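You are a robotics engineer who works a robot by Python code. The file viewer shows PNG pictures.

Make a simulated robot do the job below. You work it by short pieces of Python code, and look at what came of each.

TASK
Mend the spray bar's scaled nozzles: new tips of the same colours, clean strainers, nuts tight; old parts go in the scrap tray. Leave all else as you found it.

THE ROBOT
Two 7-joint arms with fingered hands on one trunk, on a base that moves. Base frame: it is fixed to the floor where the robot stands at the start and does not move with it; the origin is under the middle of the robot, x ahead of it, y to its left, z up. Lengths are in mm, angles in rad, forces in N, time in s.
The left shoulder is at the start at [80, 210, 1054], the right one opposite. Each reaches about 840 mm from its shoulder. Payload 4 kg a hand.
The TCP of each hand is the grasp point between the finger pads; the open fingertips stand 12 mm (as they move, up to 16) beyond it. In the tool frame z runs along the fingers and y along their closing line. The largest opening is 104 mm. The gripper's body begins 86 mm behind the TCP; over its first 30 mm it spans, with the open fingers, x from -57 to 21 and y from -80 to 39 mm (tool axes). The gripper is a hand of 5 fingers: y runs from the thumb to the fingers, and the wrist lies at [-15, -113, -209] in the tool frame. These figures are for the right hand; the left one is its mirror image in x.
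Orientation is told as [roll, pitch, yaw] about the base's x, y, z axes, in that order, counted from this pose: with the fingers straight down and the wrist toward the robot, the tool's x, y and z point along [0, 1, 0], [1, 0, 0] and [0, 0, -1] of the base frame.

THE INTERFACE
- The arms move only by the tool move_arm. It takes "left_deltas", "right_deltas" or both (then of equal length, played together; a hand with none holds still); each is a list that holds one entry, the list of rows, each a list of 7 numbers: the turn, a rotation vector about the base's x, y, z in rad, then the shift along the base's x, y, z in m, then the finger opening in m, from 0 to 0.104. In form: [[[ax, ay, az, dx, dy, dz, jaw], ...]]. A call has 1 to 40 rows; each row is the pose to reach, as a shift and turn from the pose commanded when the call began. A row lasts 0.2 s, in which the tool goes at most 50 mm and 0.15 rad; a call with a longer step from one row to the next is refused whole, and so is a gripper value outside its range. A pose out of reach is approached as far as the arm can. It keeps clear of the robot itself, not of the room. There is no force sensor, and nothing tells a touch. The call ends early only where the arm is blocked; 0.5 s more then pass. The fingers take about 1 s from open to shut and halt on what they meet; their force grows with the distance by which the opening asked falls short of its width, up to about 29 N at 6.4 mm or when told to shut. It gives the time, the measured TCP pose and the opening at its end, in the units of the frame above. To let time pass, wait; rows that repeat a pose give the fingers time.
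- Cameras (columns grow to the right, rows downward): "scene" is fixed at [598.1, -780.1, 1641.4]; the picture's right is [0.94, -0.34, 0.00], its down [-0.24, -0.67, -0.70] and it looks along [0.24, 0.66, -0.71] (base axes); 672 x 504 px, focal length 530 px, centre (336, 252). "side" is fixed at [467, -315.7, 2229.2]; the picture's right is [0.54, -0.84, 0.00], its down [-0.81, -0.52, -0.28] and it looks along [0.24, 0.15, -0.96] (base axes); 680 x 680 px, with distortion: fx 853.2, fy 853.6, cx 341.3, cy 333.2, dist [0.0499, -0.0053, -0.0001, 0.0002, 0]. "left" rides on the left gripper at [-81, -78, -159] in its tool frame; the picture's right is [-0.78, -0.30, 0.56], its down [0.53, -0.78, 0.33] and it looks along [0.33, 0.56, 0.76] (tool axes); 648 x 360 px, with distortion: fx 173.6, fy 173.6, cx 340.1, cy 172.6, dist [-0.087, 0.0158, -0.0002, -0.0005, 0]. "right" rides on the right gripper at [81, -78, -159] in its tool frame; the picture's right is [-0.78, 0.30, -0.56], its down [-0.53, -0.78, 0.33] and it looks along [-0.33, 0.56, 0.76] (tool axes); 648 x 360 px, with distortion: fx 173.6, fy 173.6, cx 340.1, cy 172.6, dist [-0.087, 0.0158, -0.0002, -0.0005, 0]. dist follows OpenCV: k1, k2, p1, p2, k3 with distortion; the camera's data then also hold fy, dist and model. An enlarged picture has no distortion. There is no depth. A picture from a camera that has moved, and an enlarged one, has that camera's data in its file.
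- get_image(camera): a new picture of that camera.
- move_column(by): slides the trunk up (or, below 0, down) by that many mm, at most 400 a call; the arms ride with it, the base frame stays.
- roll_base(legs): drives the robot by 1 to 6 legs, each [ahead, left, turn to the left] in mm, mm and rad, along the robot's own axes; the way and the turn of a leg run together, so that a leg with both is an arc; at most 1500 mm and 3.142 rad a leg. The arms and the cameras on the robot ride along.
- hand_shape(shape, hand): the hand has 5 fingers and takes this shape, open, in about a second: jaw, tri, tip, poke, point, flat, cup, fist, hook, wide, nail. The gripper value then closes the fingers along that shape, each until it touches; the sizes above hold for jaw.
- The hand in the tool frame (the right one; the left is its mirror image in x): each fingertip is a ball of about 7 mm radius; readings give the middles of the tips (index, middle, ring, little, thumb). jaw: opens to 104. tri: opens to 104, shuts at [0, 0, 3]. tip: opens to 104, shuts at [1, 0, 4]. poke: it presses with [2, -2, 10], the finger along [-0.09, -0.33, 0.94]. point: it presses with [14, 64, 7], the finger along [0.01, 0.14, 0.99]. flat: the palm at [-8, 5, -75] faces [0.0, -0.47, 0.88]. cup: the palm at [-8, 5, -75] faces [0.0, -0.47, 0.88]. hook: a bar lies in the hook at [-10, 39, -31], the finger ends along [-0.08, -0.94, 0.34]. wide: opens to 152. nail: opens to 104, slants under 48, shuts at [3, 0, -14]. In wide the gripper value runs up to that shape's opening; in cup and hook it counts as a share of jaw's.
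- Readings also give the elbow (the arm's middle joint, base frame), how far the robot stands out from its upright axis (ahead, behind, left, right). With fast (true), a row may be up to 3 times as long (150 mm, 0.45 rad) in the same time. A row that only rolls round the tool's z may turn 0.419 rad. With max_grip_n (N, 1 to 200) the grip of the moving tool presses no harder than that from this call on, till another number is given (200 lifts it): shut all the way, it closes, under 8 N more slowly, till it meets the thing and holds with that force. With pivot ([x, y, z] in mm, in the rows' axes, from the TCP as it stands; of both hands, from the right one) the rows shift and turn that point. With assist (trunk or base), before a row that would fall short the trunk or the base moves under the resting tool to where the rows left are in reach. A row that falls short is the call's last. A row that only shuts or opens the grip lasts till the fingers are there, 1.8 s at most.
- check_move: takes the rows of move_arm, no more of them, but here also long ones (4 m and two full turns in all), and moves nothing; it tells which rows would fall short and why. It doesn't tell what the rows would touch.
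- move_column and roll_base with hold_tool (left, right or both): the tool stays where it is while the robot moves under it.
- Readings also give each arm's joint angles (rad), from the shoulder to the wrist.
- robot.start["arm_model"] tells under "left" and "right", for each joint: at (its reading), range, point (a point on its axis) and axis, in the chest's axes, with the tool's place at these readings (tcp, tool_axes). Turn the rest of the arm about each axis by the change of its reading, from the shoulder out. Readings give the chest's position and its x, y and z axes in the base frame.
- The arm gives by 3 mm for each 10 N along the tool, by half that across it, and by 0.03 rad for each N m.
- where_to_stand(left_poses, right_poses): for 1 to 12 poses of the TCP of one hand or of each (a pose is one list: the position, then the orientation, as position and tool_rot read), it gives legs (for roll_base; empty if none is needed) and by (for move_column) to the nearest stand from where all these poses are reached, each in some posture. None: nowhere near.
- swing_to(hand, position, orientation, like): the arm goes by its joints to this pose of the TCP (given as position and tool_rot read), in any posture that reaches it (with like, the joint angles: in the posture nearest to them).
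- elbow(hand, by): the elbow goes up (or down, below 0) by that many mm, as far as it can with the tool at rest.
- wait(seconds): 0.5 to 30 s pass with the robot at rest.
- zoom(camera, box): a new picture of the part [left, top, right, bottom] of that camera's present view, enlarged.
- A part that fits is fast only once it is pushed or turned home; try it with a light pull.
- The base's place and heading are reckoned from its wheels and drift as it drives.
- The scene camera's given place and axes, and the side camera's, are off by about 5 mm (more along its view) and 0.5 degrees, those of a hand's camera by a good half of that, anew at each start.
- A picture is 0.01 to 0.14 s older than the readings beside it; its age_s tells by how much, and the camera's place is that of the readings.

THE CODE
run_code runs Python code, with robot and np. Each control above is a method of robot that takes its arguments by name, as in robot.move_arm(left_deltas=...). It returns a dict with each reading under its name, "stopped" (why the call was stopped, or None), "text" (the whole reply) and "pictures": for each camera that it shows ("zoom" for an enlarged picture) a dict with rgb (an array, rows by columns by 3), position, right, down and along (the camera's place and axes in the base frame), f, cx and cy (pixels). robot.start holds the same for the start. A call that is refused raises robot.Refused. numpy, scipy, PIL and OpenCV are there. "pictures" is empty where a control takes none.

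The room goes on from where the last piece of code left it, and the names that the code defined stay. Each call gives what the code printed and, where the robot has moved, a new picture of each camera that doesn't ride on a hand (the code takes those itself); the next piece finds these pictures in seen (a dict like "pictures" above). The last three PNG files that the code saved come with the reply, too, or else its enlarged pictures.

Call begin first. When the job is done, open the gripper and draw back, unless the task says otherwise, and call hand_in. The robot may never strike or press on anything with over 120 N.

Request:
begin()

```text
The code runs in /workdir/runs/start0.
time_s: 0.0
left_position: [563.7, 150.4, 1185.2]
left_tool_rot: [0.002, 0.0, -0.001]
left_opening: 103.7
left_shape: jaw
left_fingertips: [[-5.6, 58.3, 3.5], [10.8, 58.5, 4.0], [28.3, 59.7, -0.4], [42.7, 57.2, -19.4], [-0.3, -58.8, 2.2]]
left_joint angles: [0.291, 1.936, -0.644, 1.026, 0.904, -2.016, 0.487]
left_elbow: [351.0, 301.8, 1146.8]
right_position: [467.8, -364.3, 1091.1]
right_tool_rot: [-0.001, 0.003, -0.001]
right_opening: 103.8
right_shape: jaw
right_fingertips: [[6.1, 57.9, 3.0], [-11.0, 59.5, 4.0], [-28.3, 58.9, -0.1], [-43.0, 56.9, -18.3], [-0.1, -58.7, 1.5]]
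right_joint angles: [1.012, 1.59, -0.524, 1.536, 1.21, -2.014, 0.279]
right_elbow: [232.8, -469.9, 1044.7]
trunk travel left (down, up): [-429.0, 411.0]
robot x, y, heading: [1.5, -0.1, -0.002]
stands out: [640.0, 270.0, 378.0, 540.0]
chest position: [1.4, -0.2, 1053.8]
chest axes: [[1.0, 0.0, -0.0029], [0.0, 1.0, 0.0008], [0.0029, -0.0008, 1.0]]
at 0 s; pictures: scene, side
```

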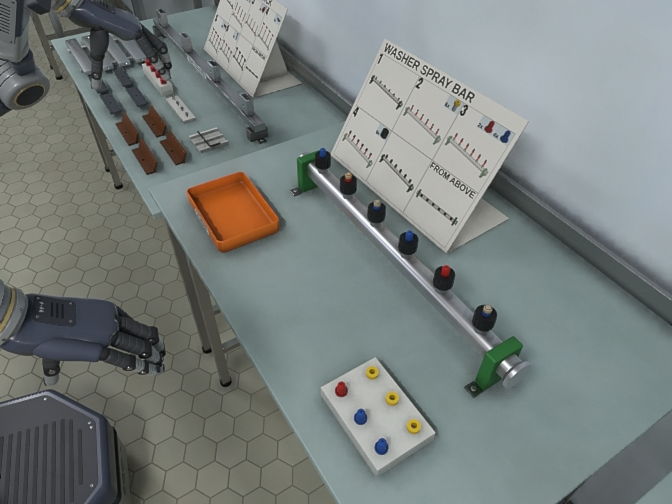

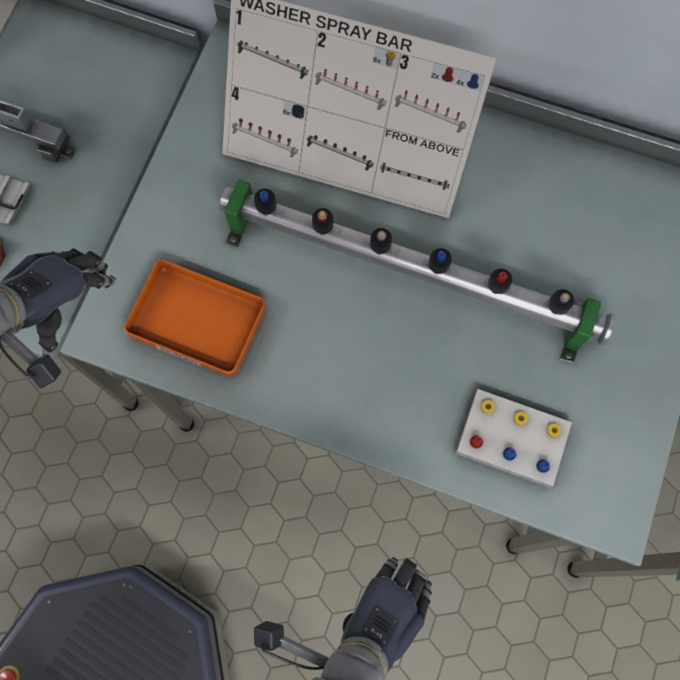

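```python
from PIL import Image
import json
def save(p,name):
    Image.fromarray(np.asarray(p['rgb']).astype(np.uint8)).save(name)
def zoom(cam,box,name):
    r=robot.zoom(camera=cam,box=box); p=r['pictures']['zoom']; save(p,name); return p
print({k:v for k,v in robot.start.items() if k not in('pictures',)})
z1=zoom('side',[215,0,505,230],'a.png')
z2=zoom('scene',[325,30,535,260],'b.png')
z3=zoom('side',[215,170,425,300],'c.png')
print({k:v for k,v in z1.items() if k!='rgb'}, z1['rgb'].shape)
```

```text
{'stopped': None, 'text': 'time_s: 0.0\nleft_position: [563.7, 150.4, 1185.2]\nleft_tool_rot: [0.002, 0.0, -0.001]\nleft_opening: 103.7\nleft_shape: jaw\nleft_fingertips: [[-5.6, 58.3, 3.5], [10.8, 58.5, 4.0], [28.3, 59.7, -0.4], [42.7, 57.2, -19.4], [-0.3, -58.8, 2.2]]\nleft_joint angles: [0.291, 1.936, -0.644, 1.026, 0.904, -2.016, 0.487]\nleft_elbow: [351.0, 301.8, 1146.8]\nright_position: [467.8, -364.3, 1091.1]\nright_tool_rot: [-0.001, 0.003, -0.001]\nright_opening: 103.8\nright_shape: jaw\nright_fingertips: [[6.1, 57.9, 3.0], [-11.0, 59.5, 4.0], [-28.3, 58.9, -0.1], [-43.0, 56.9, -18.3], [-0.1, -58.7, 1.5]]\nright_joint angles: [1.012, 1.59, -0.524, 1.536, 1.21, -2.014, 0.279]\nright_elbow: [232.8, -469.9, 1044.7]\ntrunk travel left (down, up): [-429.0, 411.0]\nrobot x, y, heading: [1.5, -0.1, -0.002]\nstands out: [640.0, 270.0, 378.0, 540.0]\nchest position: [1.4, -0.2, 1053.8]\nchest axes: [[1.0, 0.0, -0.0029], [0.0, 1.0, 0.0008], [0.0029, -0.0008, 1.0]]', 'time_s': 0.0, 'left_position': [563.7, 150.4, 1185.2], 'left_tool_rot': [0.002, 0.0, -0.001], 'left_opening': 103.7, 'left_shape': 'jaw', 'left_fingertips': [[-5.6, 58.3, 3.5], [10.8, 58.5, 4.0], [28.3, 59.7, -0.4], [42.7, 57.2, -19.4], [-0.3, -58.8, 2.2]], 'left_joint angles': [0.291, 1.936, -0.644, 1.026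, 0.904, -2.016, 0.487], 'left_elbow': [351.0, 301.8, 1146.8], 'right_position': [467.8, -364.3, 1091.1], 'right_tool_rot': [-0.001, 0.003, -0.001], 'right_opening': 103.8, 'right_shape': 'jaw', 'right_fingertips': [[6.1, 57.9, 3.0], [-11.0, 59.5, 4.0], [-28.3, 58.9, -0.1], [-43.0, 56.9, -18.3], [-0.1, -58.7, 1.5]], 'right_joint angles': [1.012, 1.59, -0.524, 1.536, 1.21, -2.014, 0.279], 'right_elbow': [232.8, -469.9, 1044.7], 'trunk travel left (down, up)': [-429.0, 411.0], 'robot x, y, heading': [1.5, -0.1, -0.002], 'stands out': [640.0, 270.0, 378.0, 540.0], 'chest position': [1.4, -0.2, 1053.8], 'chest axes': [[1.0, 0.0, -0.0029], [0.0, 1.0, 0.0008], [0.0029, -0.0008, 1.0]], 'arm_model': {'left': {'at': [0.29182, 1.93574, -0.64455, 1.02695, 0.90478, -2.01516, 0.48782], 'range': [[-1.8675, 1.8675], [-1.15192, 2.16421], [-2.56563, 2.56563], [0.03491, 2.56563], [-2.86234, 2.86234], [-2.00713, 2.00713], [-3.00197, 3.00197]], 'point': [[76.8, 210.8, 70.2], [77.0, 210.8, 0.2], [157.4, 235.0, 32.5], [347.1, 304.7, 93.0], [366.8, 252.7, 173.8], [443.2, 166.4, 342.1], [485.6, 166.4, 286.4]], 'axis': [[-0.0029, 0.0008, 1.0], [0.2878, -0.9577, 0.0015], [-0.8936, -0.2691, -0.3592], [0.437, -0.7043, -0.5594], [-0.3748, 0.4228, -0.8251], [-0.373, -0.8835, -0.2834], [-0.6052, 0.0002, 0.796]], 'slides': [False, False, False, False, False, False, False], 'tcp': [557.6, 151.3, 133.4], 'tool_axes': [[-0.0001, 1.0, -0.0003], [1.0, 0.0001, 0.0043], [0.0043, -0.0003, -1.0]]}, 'right': {'at': [1.01229, 1.5893, -0.52412, 1.53624, 1.20916, -2.01376, 0.27943], 'range': [[-1.8675, 1.8675], [-1.15192, 2.16421], [-2.56563, 2.56563], [0.03491, 2.56563], [-2.86234, 2.86234], [-2.00713, 2.00713], [-3.00197, 3.00197]], 'point': [[76.8, -209.2, 70.5], [77.0, -209.2, 0.5], [124.7, -285.5, 2.3], [227.6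, -469.2, -10.7], [258.7, -428.0, 72.7], [346.8, -377.0, 249.6], [389.2, -377.1, 193.9]], 'axis': [[0.0029, -0.0008, -1.0], [-0.8481, -0.5298, -0.002], [0.5297, -0.8479, 0.0207], [-0.7406, -0.4505, 0.4985], [0.4314, 0.25, 0.8668], [0.2198, -0.961, 0.1677], [0.6056, -0.0004, -0.7957]], 'slides': [False, False, False, False, False, False, False], 'tcp': [461.2, -362.1, 40.9], 'tool_axes': [[-0.0004, 1.0, -0.0007], [1.0, 0.0004, 0.0048], [0.0048, -0.0007, -1.0]]}}}
{'position': array([ 467. , -315.7, 2229.2]), 'right': array([ 0.5417, -0.8406,  0.    ]), 'down': array([-0.8066, -0.5198, -0.2814]), 'along': array([ 0.2366,  0.1524, -0.9596]), 'f': 2004.9, 'cx': 296.2, 'cy': 816.2, 'age_s': 0.055} (680, 680, 3)
at 0 s; pictures: a.png, b.png, c.png
```

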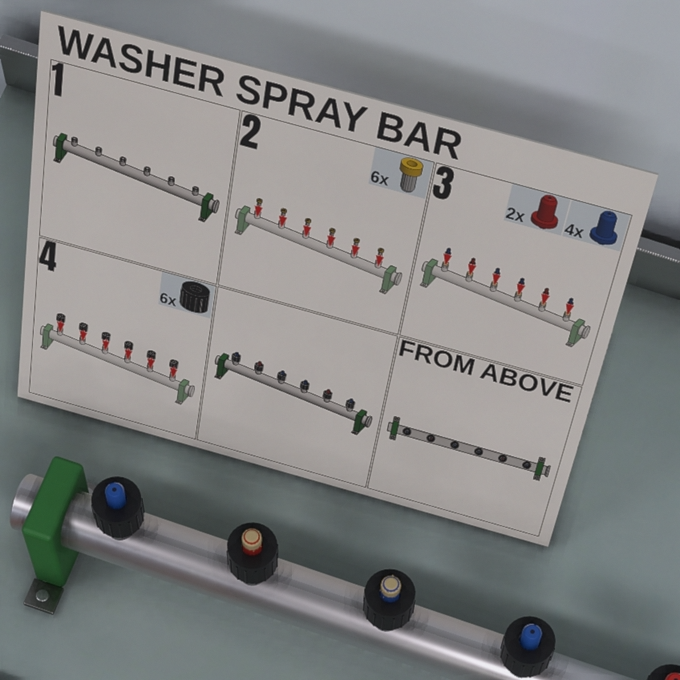

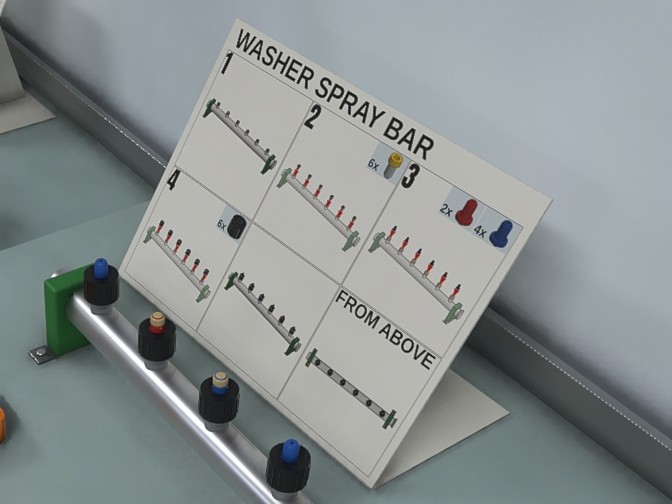

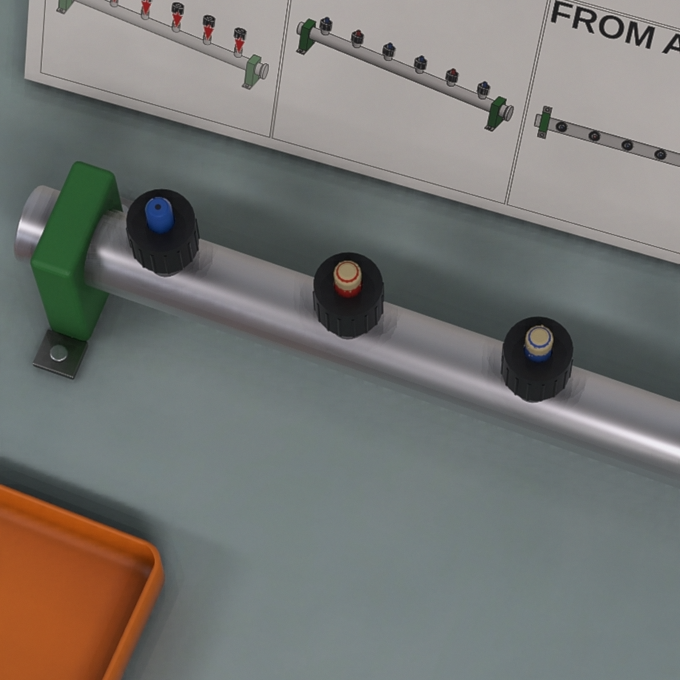

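```python
z4=zoom('side',[415,220,625,380],'a.png')
z5=zoom('side',[445,370,585,500],'b.png')
z6=zoom('scene',[310,345,450,480],'c.png')
```

```text
at 0 s; pictures: a.png, b.png, c.png
```

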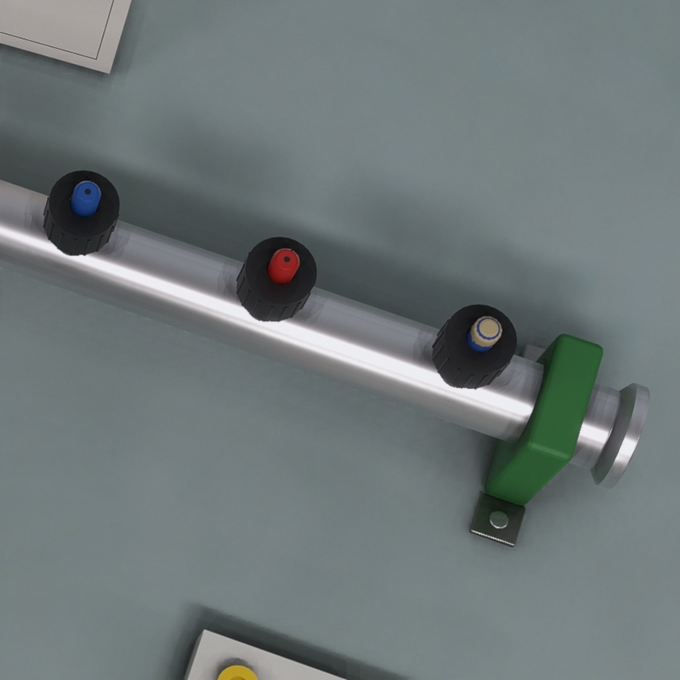

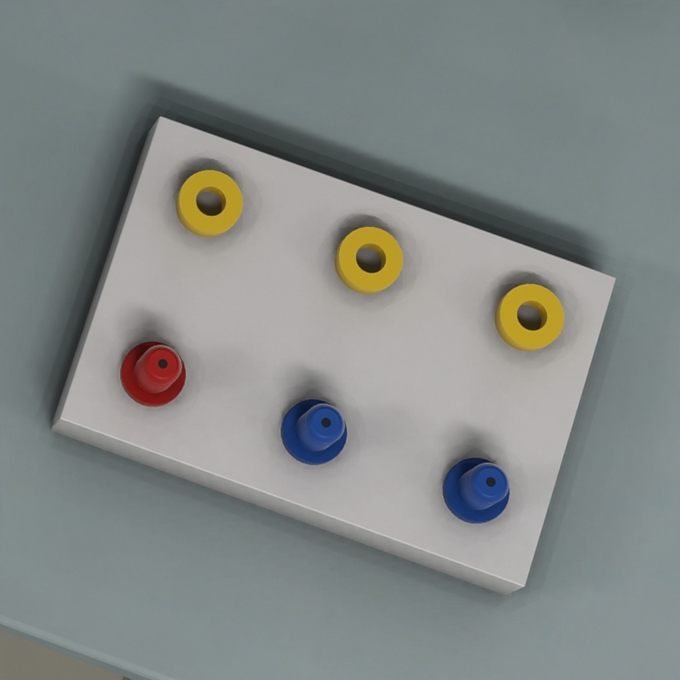

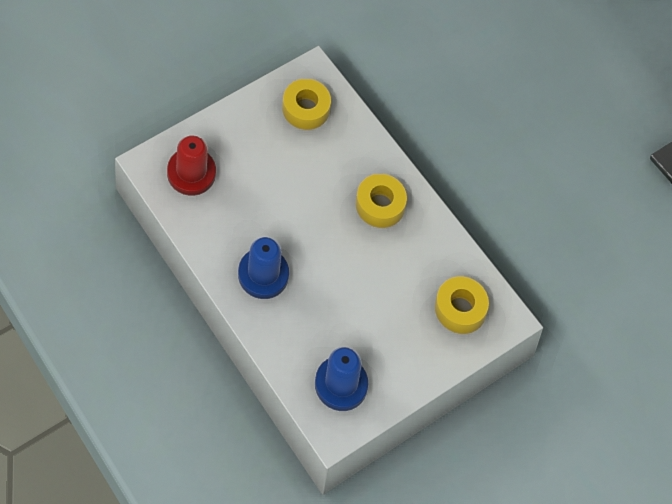

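```python
z7=zoom('scene',[390,220,540,400],'a.png')
z8=zoom('scene',[290,135,420,260],'b.png')
z9=zoom('side',[365,35,490,140],'c.png')
```

```text
at 0 s; pictures: a.png, b.png, c.png
```

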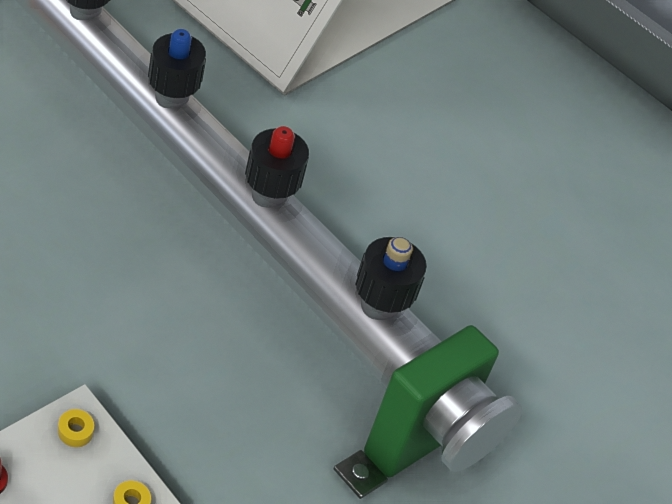

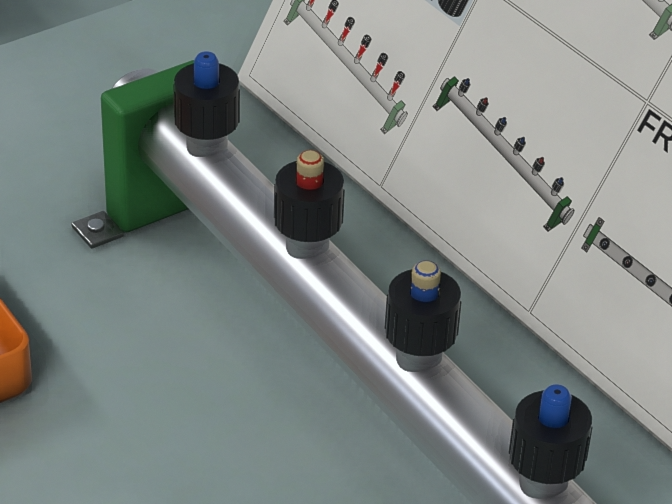

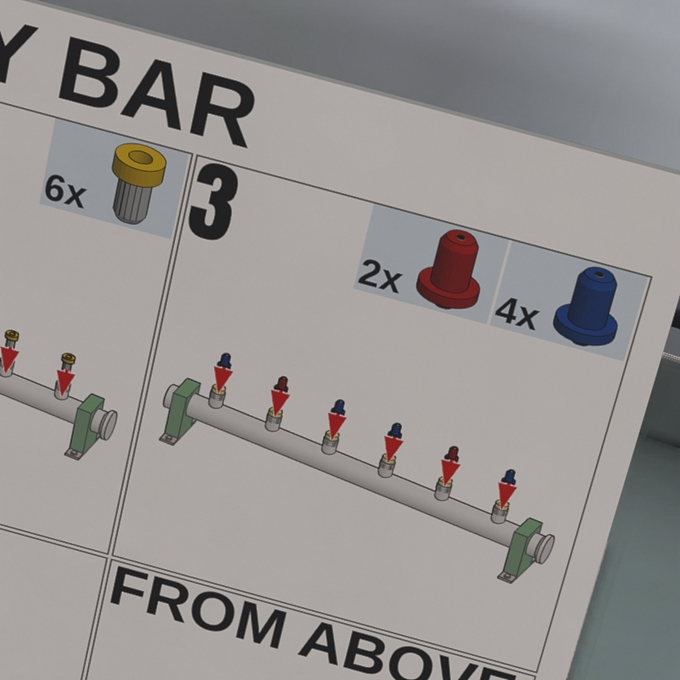

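```python
def ray(p,u,v):
    d=np.array(p['along'])+np.array(p['right'])*(u-p['cx'])/p['f']+np.array(p['down'])*(v-p['cy'])/p.get('fy',p['f'])
    if 'dist' in p and p['dist'] is not None and np.any(p['dist']):
        import cv2
        K=np.array([[p['f'],0,p['cx']],[0,p.get('fy',p['f']),p['cy']],[0,0,1.]])
        x,y=cv2.undistortPoints(np.array([[[u,v]]],float),K,np.array(p['dist'],float))[0,0]
        d=np.array(p['along'])+np.array(p['right'])*x+np.array(p['down'])*y
    return np.array(p['position'],float),d/np.linalg.norm(d)
def tri(*obs):
    A=np.zeros((3,3));b=np.zeros(3);rs=[ray(*o) for o in obs]
    for o,d in rs:
        M=np.eye(3)-np.outer(d,d);A+=M;b+=M@o
    X=np.linalg.solve(A,b)
    err=[np.linalg.norm(np.cross(X-o,d)) for o,d in rs]
    return X,err
def onz(p,u,v,z):
    o,d=ray(p,u,v); return o+d*(z-o[2])/d[2]
def proj(p,X):
    d=np.array(X,float)-np.array(p['position']); x,y,z=d@p['right'],d@p['down'],d@p['along']
    x/=z;y/=z
    if 'dist' in p and p['dist'] is not None and np.any(p['dist']):
        k1,k2,p1,p2,k3=p['dist']; r2=x*x+y*y; f=1+k1*r2+k2*r2**2+k3*r2**3
        x,y=x*f+2*p1*x*y+p2*(r2+2*x*x),y*f+p1*(r2+2*y*y)+2*p2*x*y
    return np.array([p['cx']+p['f']*x,p['cy']+p.get('fy',p['f'])*y])
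np.set_printoptions(precision=1,suppress=True,linewidth=160)
T={'n1':((z3,158,206),(z8,206,56)),'n2':((z3,347,272),(z8,310,158)),'n3':((z3,539,337),(z8,426,268)),'n4':((z4,88,191),(z8,557,391)),'n4b':((z4,88,191),(z7,181,33)),'n5':((z4,287,259),(z7,284,132)),'n6':((z4,487,328),(z7,401,244)),
'red':((z5,163,363),(z6,192,146)),'b1':((z5,326,422),(z6,266,248)),'b2':((z5,490,482),(z6,345,359)),
's1':((z5,211,200),(z6,307,99)),'s2':((z5,371,257),(z6,382,196)),'s3':((z5,532,315),(z6,462,299)),
'c1':((z5,160,117),(z6,319,46)),'c2':((z5,615,278),(z6,543,327)),'c3':((z5,525,586),(z6,326,469)),'c4':((z5,61,418),(z6,116,159)),'c3b':((z5,510,595),(z6,324,493)),
'bolt1':((z3,58,352),(z8,96,224)),'bolt2':((z4,499,519),(z7,361,470))}
P0={}
for k,o in T.items():
    X,e=tri(*o);P0[k]=X;print(k,X,np.round(e,1))
sc=robot.start['pictures']['scene']; sd=robot.start['pictures']['side']
print({k:v for k,v in sd.items() if k!='rgb'})
for k,o in {'trayA':((sd,163,259),(sc,243,172)),'trayB':((sd,266,297),(sc,279,219)),'trayC':((sd,235,376),(sc,222,243)),'trayD':((sd,124,328),(sc,187,190)),'cardTR':((sd,495,58),(sc,527,121)),'cardBR':((sd,449,217),(sc,447,253)),'cardTL':((sd,231,-5),(sc,385,39)),'tablecorner':((sd,62,351),(sc,151,191))}.items():
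    print(k,*tri(*o))
```

```text
n1 [ 893.5  105.5 1001.6] [2.2 2.2]
n2 [915.1  10.3 998.1] [2.4 2.4]
n3 [936.8 -85.5 997. ] [2.7 2.7]
n4 [ 958.7 -181.5  996.3] [3.1 3.1]
n4b [ 958.4 -181.6  997. ] [3.2 3.2]
n5 [ 980.7 -277.7  993.9] [3.5 3.5]
n6 [1003.1 -373.5  990.6] [3.4 3.4]
red [ 757.9 -378.1  912.1] [4.4 4.4]
b1 [ 769.7 -430.9  911.4] [4.4 4.4]
b2 [ 781.3 -483.8  910.7] [4.5 4.5]
s1 [ 816.1 -364.9  895.9] [4.4 4.4]
s2 [ 828.  -417.9  894.7] [4.6 4.6]
s3 [ 839.3 -470.8  895.1] [4.7 4.7]
c1 [ 833.6 -337.1  887.7] [4. 4.]
c2 [ 867.7 -488.7  885.1] [4.6 4.6]
c3 [ 763.1 -512.1  888.7] [5.1 5.1]
c4 [ 729.8 -360.6  890. ] [4.2 4.2]
c3b [ 763.1 -512.7  866.9] [4.8 4.8]
bolt1 [839.2 145.7 875. ] [2.5 2.5]
bolt2 [ 970.2 -433.6  864.6] [4.5 4.5]
{'position': array([ 467. , -315.7, 2229.2]), 'right': array([ 0.5, -0.8,  0. ]), 'down': array([-0.8, -0.5, -0.3]), 'along': array([ 0.2,  0.2, -1. ]), 'f': 853.2, 'cx': 341.3, 'cy': 333.2, 'fy': 853.6, 'dist': array([ 0., -0., -0.,  0.,  0.]), 'model': 'radial', 'age_s': 0.055}
trayA [736.9 210.1 908.9] [np.float64(3.3784651444670293), np.float64(3.378465144466978)]
trayB [772.9  31.  906.4] [np.float64(5.209896287390856), np.float64(5.209896287390674)]
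trayC [642.   -2.3 908.2] [np.float64(0.3398214565526706), np.float64(0.3398214565528553)]
trayD [607.1 193.9 904.7] [np.float64(3.594219464660969), np.float64(3.5942194646610304)]
cardTR [1220.7  -99.8 1118. ] [np.float64(2.342425461651914), np.float64(2.3424254616522022)]
cardBR [1077.5 -141.5  863.4] [np.float64(3.656006972331064), np.float64(3.6560069723314537)]
cardTL [1100.1  287.2 1126.6] [np.float64(4.071801474876978), np.float64(4.071801474876668)]
tablecorner [526.7 271.1 864.7] [np.float64(1.7265062957968371), np.float64(1.7265062957967094)]
at 0 s; pictures: none, as the robot has not moved
```

```python
import time
from scipy.spatial.transform import Rotation as Rot
from scipy.optimize import least_squares
AM=robot.start['arm_model']
R0=np.array([[0,1,0],[1,0,0],[0,0,-1.]]).T
def rpy2R(r): return Rot.from_euler('xyz',r).as_matrix()@R0
def R2rpy(R): return Rot.from_matrix(R@R0.T).as_euler('xyz')
def fk(h,q):
    m=AM[h];R=np.eye(3);t=np.zeros(3);pts=[]
    for i in range(7):
        ax=np.array(m['axis'][i]);ax=ax/np.linalg.norm(ax);p=np.array(m['point'][i])
        pts.append(R@p+t)
        Ri=Rot.from_rotvec(ax*(q[i]-m['at'][i])).as_matrix()
        t=t+R@(p-Ri@p);R=R@Ri
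    return R@np.array(m['tcp'])+t,R@np.array(m['tool_axes']).T,pts
def ik(h,p,R,q0):
    lo,hi=np.array(AM[h]['range']).T
    def f(q):
        P,Q,_=fk(h,q)
        return np.r_[P-p,200*Rot.from_matrix(Q@R.T).as_rotvec(),0.05*(q-(lo+hi)/2)]
    s=least_squares(f,np.clip(q0,lo+.06,hi-.06),bounds=(lo+.05,hi-.05),max_nfev=40)
    return s.x,np.linalg.norm(s.fun[:6])
t0=time.time()
for dz in (-200,-330,-450):
  for ahead,lat in ((560,-20),(560,-210),(560,-420),(480,-20),(480,-210),(480,-420),(330,-450),(350,100)):
    res=[]
    for sg in (1,-1):
        q,e=ik('right',np.array([ahead,lat,dz]),rpy2R([0,0,0]),np.array([0.5,0.6,-0.5,1.5,0.5,-1,0.2]))
        y=0
        while e<1 and abs(y)<3:
            y+=0.3*sg
            q,e=ik('right',np.array([ahead,lat,dz]),rpy2R([0,0,y]),q)
        res.append(round(y-0.3*sg,1))
    print(dz,ahead,lat,res)
print(time.time()-t0)
```

```text
-200 560 -20 [2.4, -1.8]
-200 560 -210 [2.4, -2.4]
-200 560 -420 [1.5, -2.4]
-200 480 -20 [3.0, -2.1]
-200 480 -210 [3.0, -2.4]
-200 480 -420 [2.4, -3.0]
-200 330 -450 [3.0, -2.7]
-200 350 100 [3.0, -2.4]
-330 560 -20 [2.1, -1.8]
-330 560 -210 [2.4, -2.7]
-330 560 -420 [1.2, -2.4]
-330 480 -20 [3.0, -2.7]
-330 480 -210 [3.0, -3.0]
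-330 480 -420 [2.7, -3.0]
-330 330 -450 [3.0, -3.0]
-330 350 100 [3.0, -2.4]
-450 560 -20 [1.8, -1.2]
-450 560 -210 [1.8, -2.1]
-450 560 -420 [0.9, -2.1]
-450 480 -20 [2.7, -2.1]
-450 480 -210 [3.0, -3.0]
-450 480 -420 [1.8, -3.0]
-450 330 -450 [2.7, -3.0]
-450 350 100 [3.0, -2.1]
77.64708805084229
at 0 s; pictures: none, as the robot has not moved
```

```python
def brief(r,hands=('right',)):
    s='t=%.1f stopped=%s '%(r['time_s'],r['stopped'])
    for h in hands:
        s+='| %s p=%s rot=%s open=%.1f'%(h,np.round(r[h+'_position'],1).tolist(),np.round(r[h+'_tool_rot'],3).tolist(),r[h+'_opening'])
    print(s)
r=robot.move_column(by=220); brief(r,('left','right'))
r=robot.roll_base(legs=[[300,-147,0],[0,0,0.225]]); print(r['text'])
```

```text
t=3.2 stopped=None | left p=[563.8, 148.8, 1403.1] rot=[0.002, 0.002, -0.001] open=103.7| right p=[468.5, -363.1, 1311.3] rot=[0.001, 0.003, -0.001] open=103.8
time_s: 7.0
left_position: [815.9, 125.2, 1404.4]
left_tool_rot: [0.001, 0.0, 0.225]
left_opening: 103.7
left_shape: jaw
left_fingertips: [[-5.6, 58.3, 3.5], [10.8, 58.5, 4.0], [28.3, 59.7, -0.4], [42.7, 57.2, -19.4], [-0.3, -58.8, 2.2]]
left_joint angles: [0.291, 1.939, -0.644, 1.025, 0.906, -2.018, 0.487]
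left_elbow: [572.7, 227.7, 1365.8]
right_position: [835.4, -397.0, 1311.9]
right_tool_rot: [0.001, 0.001, 0.225]
right_opening: 103.6
right_shape: jaw
right_fingertips: [[6.1, 57.9, 3.0], [-11.0, 59.5, 4.0], [-28.3, 58.9, -0.1], [-43.0, 56.9, -18.3], [-0.1, -58.7, 1.5]]
right_joint angles: [1.011, 1.592, -0.522, 1.534, 1.21, -2.018, 0.279]
right_elbow: [629.0, -550.3, 1261.7]
trunk travel left (down, up): [-648.0, 192.0]
robot x, y, heading: [301.1, -145.6, 0.227]
stands out: [640.0, 270.0, 378.0, 540.0]
chest position: [302.1, -146.4, 1272.3]
chest axes: [[0.9747, 0.2236, -0.0028], [-0.2236, 0.9747, 0.0005], [0.0029, 0.0001, 1.0]]
at 7 s; pictures: scene, side
```

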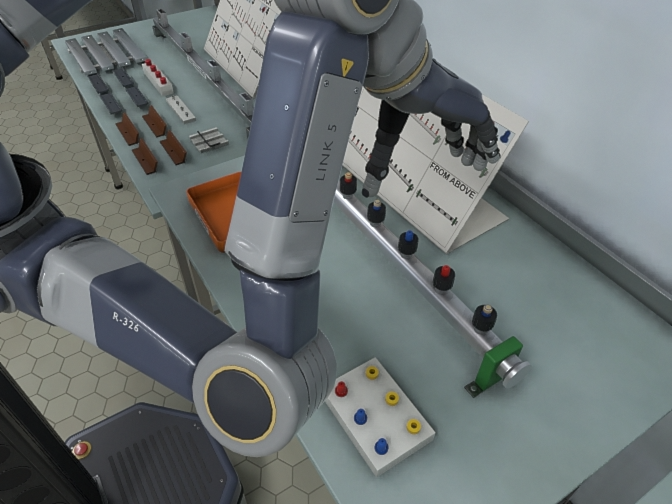

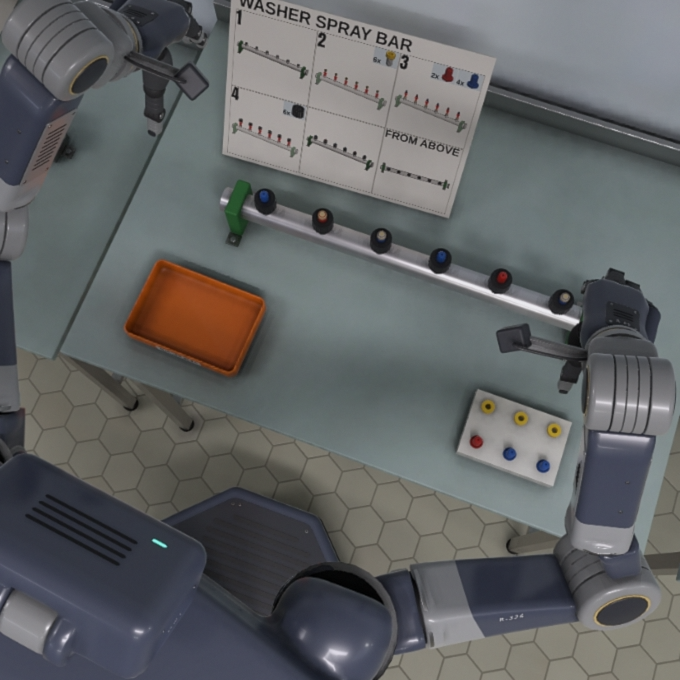

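```python
H=0.225
na=np.array([np.cos(H),np.sin(H),0]);nb=np.array([-np.sin(H),np.cos(H),0]);nz=np.array([0,0,1.])
def ab(X): return np.array([X@na,X@nb,X[2]])
def xy(a,b,z): return a*na+b*nb+z*nz
X,e=tri((seen['side'],236,488),(seen['scene'],139,403));print(ab(X),e)
X,e=tri((seen['side'],321,518),(seen['scene'],190,423));print(ab(X),e)
def img(cam,name=None):
    p=robot.get_image(camera=cam)['pictures'][cam]
    if name: save(p,name)
    return p
pr=img('right','a.png');pl=img('left','b.png')
print({k:v for k,v in pr.items() if k!='rgb'})
zz=zoom('scene',[130,200,400,500],'c.png')
```

```text
[ 421.  -180.5  613.6] [np.float64(59.84825654422478), np.float64(59.84825654422462)]
[ 455.9 -341.9  694.5] [np.float64(21.662463813489754), np.float64(21.66246381348979)]
{'position': array([ 741.3, -334.5, 1472. ]), 'right': array([ 0.5, -0.7,  0.6]), 'down': array([-0.6, -0.7, -0.3]), 'along': array([ 0.6, -0.2, -0.8]), 'f': 173.6, 'cx': 340.1, 'cy': 172.6, 'fy': 173.6, 'dist': array([-0.1,  0. , -0. , -0. ,  0. ]), 'model': 'radial', 'age_s': 0.039}
at 7 s; pictures: a.png, b.png, c.png
```

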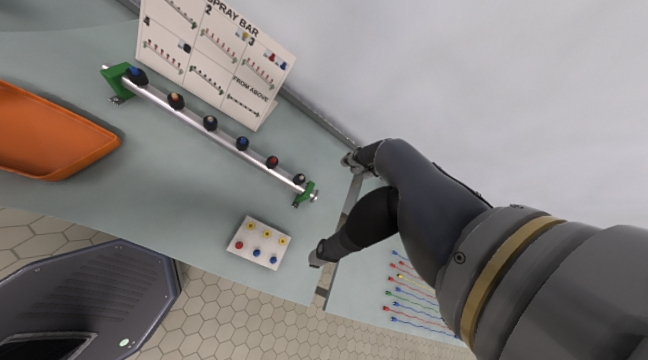

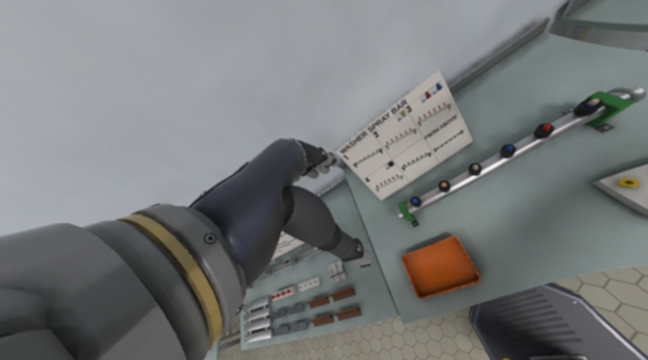

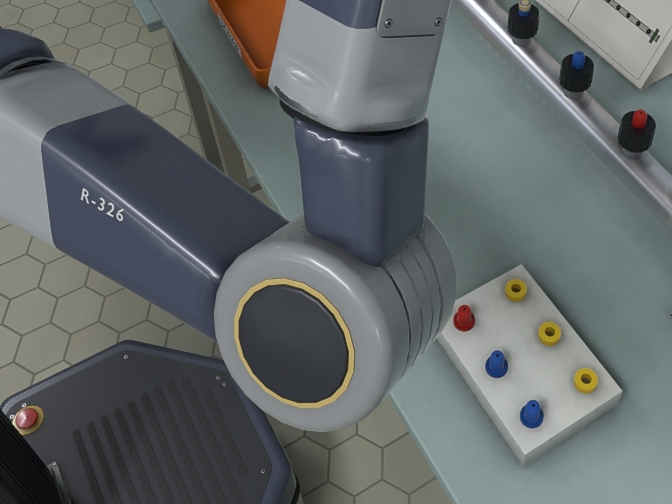

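```python
print(ab(onz(seen['side'],236,488,300)),ab(onz(seen['side'],321,518,300)))
r=robot.roll_base(legs=[[90,0,0]]); brief(r,('left','right')); print(r['robot x, y, heading'])
LAST=r
def upd(r):
    global LAST
    LAST=r; return r
def cur(h='right'):
    return np.array(LAST[h+'_position'],float),rpy2R(LAST[h+'_tool_rot'])
r=upd(robot.hand_shape(shape='tri',hand='right')); print(r['text'])
```

```text
[ 498.3 -120.9  300. ] [ 501.4 -322.1  300. ]
t=8.8 stopped=None | left p=[903.9, 145.4, 1402.5] rot=[0.001, 0.002, 0.225] open=103.8| right p=[923.6, -376.8, 1310.8] rot=[0.001, 0.003, 0.225] open=103.6
[384.6, -125.1, 0.224]
time_s: 9.7
left_position: [902.1, 144.6, 1404.1]
left_tool_rot: [0.001, 0.0, 0.225]
left_opening: 103.8
left_shape: jaw
left_fingertips: [[-5.6, 58.3, 3.5], [10.8, 58.5, 4.0], [28.3, 59.7, -0.4], [42.7, 57.2, -19.4], [-0.3, -58.8, 2.2]]
left_joint angles: [0.291, 1.939, -0.644, 1.025, 0.906, -2.018, 0.487]
left_elbow: [659.9, 251.3, 1363.8]
right_position: [921.3, -377.1, 1311.7]
right_tool_rot: [0.001, 0.001, 0.225]
right_opening: 101.8
right_shape: tri
right_fingertips: [[7.9, 58.1, 2.8], [-8.9, 59.3, 3.9], [-24.5, -6.6, -52.9], [-37.1, -9.6, -55.8], [-0.1, -58.7, 1.5]]
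right_joint angles: [1.011, 1.592, -0.52, 1.534, 1.21, -2.018, 0.279]
right_elbow: [713.1, -532.7, 1261.7]
trunk travel left (down, up): [-648.0, 192.0]
robot x, y, heading: [384.4, -125.1, 0.224]
stands out: [640.0, 270.0, 378.0, 540.0]
chest position: [389.8, -127.0, 1273.1]
chest axes: [[0.9748, 0.223, -0.0025], [-0.223, 0.9748, 0.0008], [0.0026, -0.0002, 1.0]]
at 10 s; pictures: scene, side
```

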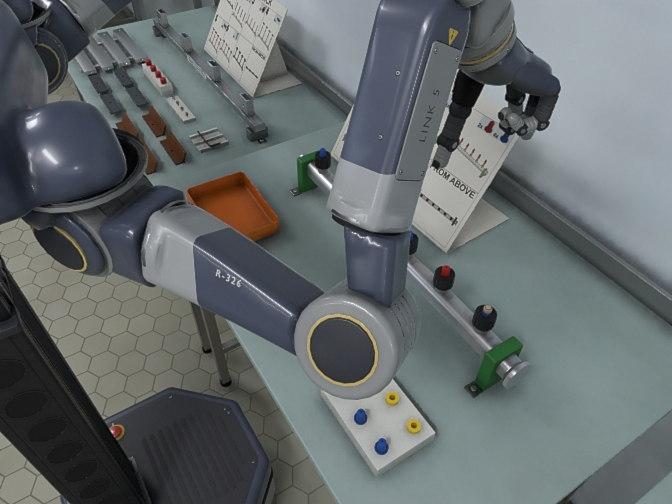

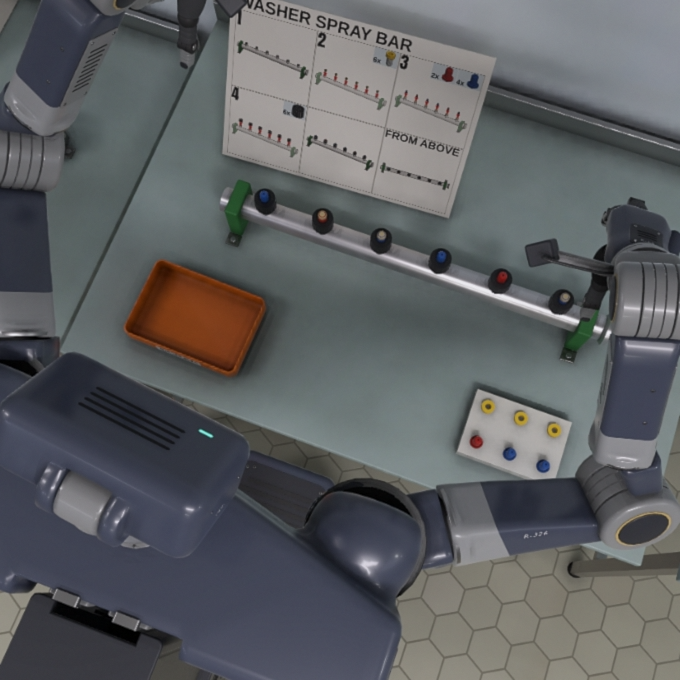

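```python
OPEN={'right':0.104,'left':0.104}
CMD={}
def sync(h='right'):
    CMD[h]=cur(h)
sync('right');sync('left')
def Ryaw(y): return rpy2R([0,0,y])
def rows_to(h,wps,step=35,astep=0.12):
    p0,Q0=CMD[h];p,Q=p0,Q0;o=OPEN[h];rows=[]
    for w in wps:
        P=np.array(w[0],float) if w[0] is not None else p
        R=w[1] if len(w)>1 and w[1] is not None else Q
        if np.isscalar(R): R=Ryaw(R)
        o2=w[2]/1000 if len(w)>2 and w[2] is not None else o
        st=w[3] if len(w)>3 else step
        rv=Rot.from_matrix(R@Q.T).as_rotvec()
        n=int(max(1,np.ceil(np.linalg.norm(P-p)/st),np.ceil(np.linalg.norm(rv)/astep)))
        for i in range(1,n+1):
            rows.append((p+(P-p)*i/n,Rot.from_rotvec(rv*i/n).as_matrix()@Q,o2))
        p,Q,o=P,R,o2
    return rows
def enc(h,rows):
    p0,Q0=CMD[h]
    return [[[float(v) for v in (*Rot.from_matrix(R@Q0.T).as_rotvec(),*((P-p0)/1000),o)] for P,R,o in rows]]
def mv(*wps,h='right',step=35,astep=0.12,quiet=False,**kw):
    rows=rows_to(h,wps,step,astep)
    while rows:
        ch,rows=rows[:36],rows[36:]
        r=upd(robot.move_arm(**{h+'_deltas':enc(h,ch)},**kw))
        CMD[h]=(ch[-1][0],ch[-1][1]);OPEN[h]=ch[-1][2]
        p,Q=cur(h)
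        e=p-CMD[h][0];er=Rot.from_matrix(Q@CMD[h][1].T).as_rotvec()
        if r['stopped'] or np.linalg.norm(e)>12:
            print('!!! STOP',r['stopped'],'err',e);print(r['text']);sync(h)
            raise RuntimeError('stopped')
    if not quiet: print('t=%.1f %s abz=%s rpy=%s open=%.1f err(abz)=%s erot(mrad)=%s'%(r['time_s'],h,ab(p),np.round(r[h+'_tool_rot'],3).tolist(),r[h+'_opening'],ab(e),ab(er)*1000))
    return r
def chk(*wps,h='right'):
    rows=rows_to(h,wps,step=150,astep=0.4)
    r=robot.check_move(**{h+'_deltas':enc(h,rows)});print(r['text'])
N={k:ab(P0[k]) for k in P0};print(N)
chk((xy(870,-588,1110),H))
r=mv((xy(870,-588,1110),H,60));print(r['right_joint angles'],r['right_elbow'],r['chest position'],r['right_fingertips'])
pr=img('right','a.png')
```

```text
{'n1': array([ 894.5,  -96.5, 1001.6]), 'n2': array([ 894.3, -194.1,  998.1]), 'n3': array([ 894.1, -292.3,  997. ]), 'n4': array([ 894.1, -390.9,  996.3]), 'n4b': array([ 893.7, -390.8,  997. ]), 'n5': array([ 894.1, -489.5,  993.9]), 'n6': array([ 894.5, -587.8,  990.6]), 'red': array([ 654.4, -537.6,  912.1]), 'b1': array([ 654.2, -591.8,  911.4]), 'b2': array([ 653.7, -645.9,  910.7]), 's1': array([ 714.1, -537.8,  895.9]), 's2': array([ 713.9, -592.1,  894.7]), 's3': array([ 713.1, -646.2,  895.1]), 'c1': array([ 737.4, -514.6,  887.7]), 'c2': array([ 736.8, -669.9,  885.1]), 'c3': array([ 629.6, -669.5,  888.7]), 'c4': array([ 631. , -514.4,  890. ]), 'c3b': array([ 629.5, -670. ,  866.9]), 'bolt1': array([850.6, -45.2, 875. ]), 'bolt2': array([ 849. , -639.1,  864.6])}
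every row is in reach
right fingertips at the last pose, as now bent (base frame): [[1035.0, -357.0, 1108.0], [1040.0, -374.0, 1107.0], [979.0, -404.0, 1164.0], [979.0, -416.0, 1167.0], [923.0, -391.0, 1109.0]]
t=12.0 right abz=[ 871.8 -587.  1110.3] rpy=[0.001, 0.001, 0.225] open=60.2 err(abz)=[1.8 1.  0.3] erot(mrad)=[ 1.  1. -0.]
[1.171, 1.185, -0.976, 1.655, 1.019, -1.518, 0.201] [656.9, -547.2, 1151.2] [390.3, -126.9, 1273.3] [[8.6, 36.6, 4.8], [-8.6, 36.9, 4.4], [-25.4, -6.7, -54.7], [-36.0, -7.8, -60.7], [0.3, -38.2, 2.6]]
at 12 s; pictures: scene, side, a.png
```

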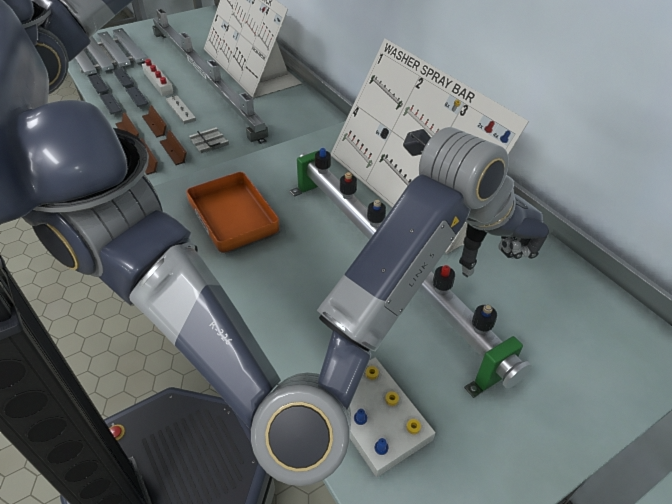

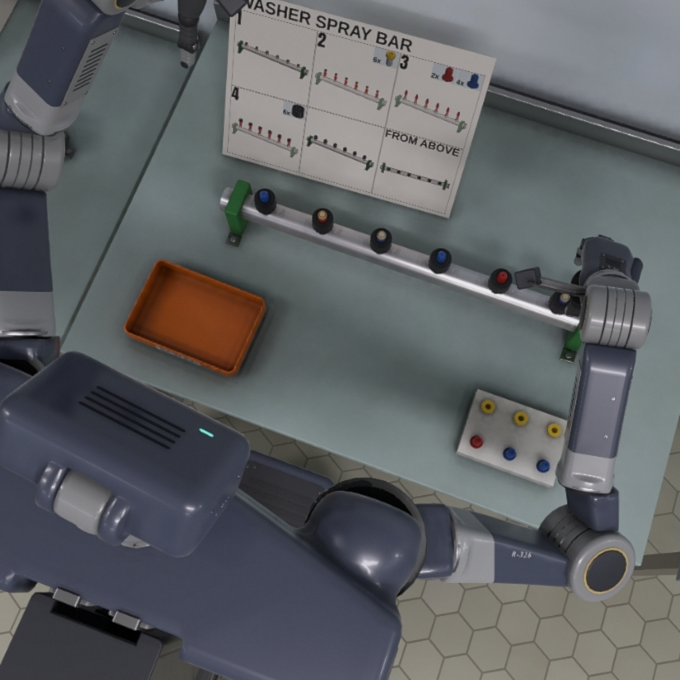

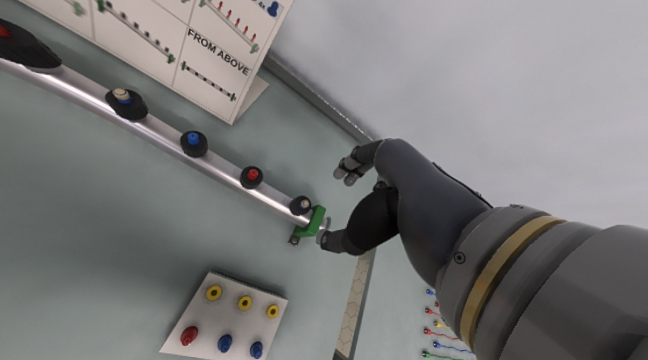

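```python
def zat(cam,full,X,name=None,k=6):
    u,v=proj(full,X);h,w=full['rgb'].shape[:2];bw,bh=w/k,h/k
    l=int(round(np.clip(u-bw/2,0,w-bw)));t=int(round(np.clip(v-bh/2,0,h-bh)))
    p=robot.zoom(camera=cam,box=[l,t,l+int(round(bw)),t+int(round(bh))])['pictures']['zoom']
    if name: save(p,name)
    return p
t0=time.time()
q1=zat('right',pr,P0['n6'],'a.png');q2=zat('right',pr,P0['n5'],'b.png');q3=zat('right',pr,P0['s2'],'c.png')
print(time.time()-t0,q1['rgb'].shape,{k:v for k,v in q1.items() if k!='rgb'})
print(proj(q1,P0['n6']),proj(q2,P0['n5']),proj(q3,P0['s2']))
p,Q=cur();print(Q.T@(q1['position']-p),np.round(Q.T@q1['right'],4).tolist(),np.round(Q.T@q1['down'],4).tolist(),np.round(Q.T@q1['along'],4).tolist())
```

```text
5.8895087242126465 (359, 648, 3) {'position': array([ 885. , -316.1, 1269.8]), 'right': array([ 0.5, -0.7,  0.6]), 'down': array([-0.6, -0.7, -0.3]), 'along': array([ 0.6, -0.2, -0.8]), 'f': 1001.0, 'cx': 534.3, 'cy': -19.5, 'age_s': 0.034}
[330.3 172.8] [339.3 178.7] [335.5 174.5]
[  81.6  -79.8 -159.3] [-0.7764, 0.297, -0.5559] [-0.5349, -0.777, 0.332] [-0.3333, 0.555, 0.7621]
at 12 s; pictures: a.png, b.png, c.png
```

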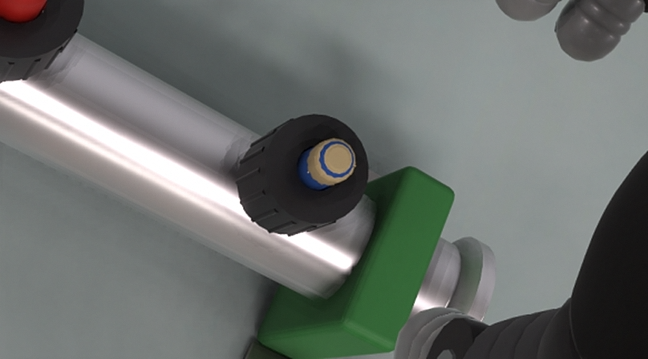

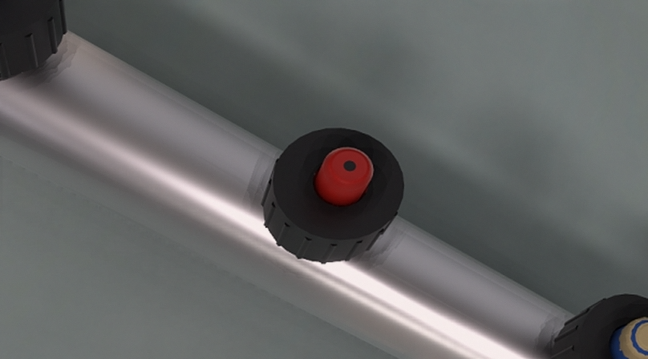

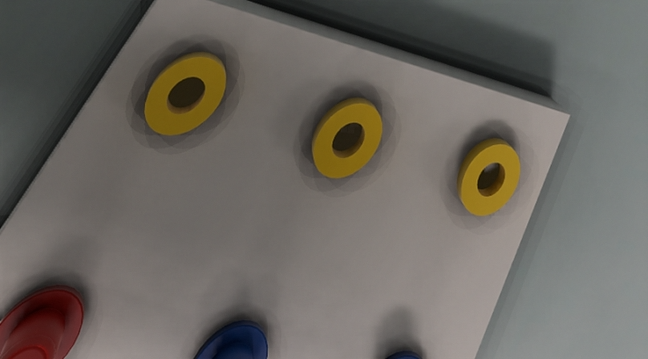

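```python
import cv2
from scipy import ndimage as ndi
OBS=[]
def shot(cam,keys,pts,tag=''):
    r=robot.get_image(camera=cam); full=r['pictures'][cam]
    out=[]
    h,w=full['rgb'].shape[:2]
    for k in keys:
        X=pts[k]
        if (X-full['position'])@full['along']<40: continue
        u,v=proj(full,X)
        if not(110<u<w-110 and 30<v<h-30): continue
        z=zat(cam,full,X)
        o=dict(cam=cam,key=k,pic=z,tag=tag);OBS.append(o);out.append(o)
    return out
def sheet(obs,name,pts=None,S=160,cols=8,fn=None):
    tiles=[]
    for o in obs:
        p=o['pic'];c=o.get('uv') if o.get('uv') is not None else proj(p,(pts or P0)[o['key']])
        M=np.array([[1,0,S/2-c[0]],[0,1,S/2-c[1]]],np.float32)
        t=cv2.warpAffine(np.ascontiguousarray(p['rgb']).astype(np.uint8),M,(S,S))
        if o.get('uv') is not None: cv2.drawMarker(t,(S//2,S//2),(0,255,0),cv2.MARKER_CROSS,7,1)
        cv2.putText(t,'%d %s'%([id(x) for x in OBS].index(id(o)),o['key']),(2,12),0,0.45,(255,255,0),1)
        tiles.append(t)
    while len(tiles)%cols: tiles.append(np.zeros((S,S,3),np.uint8))
    Image.fromarray(np.vstack([np.hstack(tiles[i:i+cols]) for i in range(0,len(tiles),cols)])).save(name)
mv((xy(912,200,1404),H),h='left')
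poses=[(894,-489,1045,0),(894,-489,1045,0.7),(894,-489,1045,1.4),(894,-489,1045,-0.7),(894,-489,1045,-1.4),(894,-588,1045,-1.0),(894,-588,1045,0),(894,-588,1045,1.0)]
for a,b,z,y in poses:
    r=mv((xy(a,b,z),H+y,80));print(r['right_joint angles'],r['chest position'])
    r=upd(robot.wait(seconds=0.5));print('   after wait',ab(cur()[0]),r['right_tool_rot'])
    shot('right',['n4','n5','n6'],P0)
sheet(OBS,'a.png')
```

```text
!!! STOP None err [ 17.2 -73.9   1.4]
time_s: 14.4
left_position: [861.6, 324.5, 1405.4]
left_tool_rot: [0.001, 0.0, 0.225]
left_opening: 103.8
left_shape: jaw
left_fingertips: [[-5.6, 58.3, 3.5], [10.8, 58.5, 4.0], [28.3, 59.7, -0.4], [42.7, 57.2, -19.4], [-0.3, -58.8, 2.2]]
left_joint angles: [0.578, 1.873, -0.37, 0.913, 0.78, -2.014, 0.044]
left_elbow: [614.4, 312.6, 1344.3]
left hand out of reach, approached as far as the arm can: row 6 (row 6: the arm would meet the robot's body; short by 11.0 mm and 0.0 rad)
right_position: [980.5, -377.3, 1110.7]
right_tool_rot: [0.001, 0.001, 0.225]
right_opening: 60.2
right_shape: tri
right_fingertips: [[8.6, 36.6, 4.8], [-8.6, 36.9, 4.4], [-25.4, -6.7, -54.7], [-36.0, -7.8, -60.7], [0.3, -38.2, 2.6]]
right_joint angles: [1.171, 1.187, -0.976, 1.655, 1.021, -1.52, 0.202]
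right_elbow: [656.9, -547.2, 1151.2]
left joints allow a turn about the tool's z of: [0.0, 0.0]
trunk travel left (down, up): [-648.0, 192.0]
robot x, y, heading: [384.4, -125.1, 0.224]
stands out: [640.0, 270.0, 447.0, 538.0]
chest position: [390.2, -125.7, 1272.4]
chest axes: [[0.9748, 0.223, -0.0027], [-0.223, 0.9748, 0.0003], [0.0027, 0.0003, 1.0]]
Traceback (most recent call last):
  File "code11", line 28, in <module>
    mv((xy(912,200,1404),H),h='left')
    ~~^^^^^^^^^^^^^^^^^^^^^^^^^^^^^^^
  File "code9", line 35, in mv
    raise RuntimeError('stopped')
RuntimeError: stopped
at 14 s; pictures: scene, side
```

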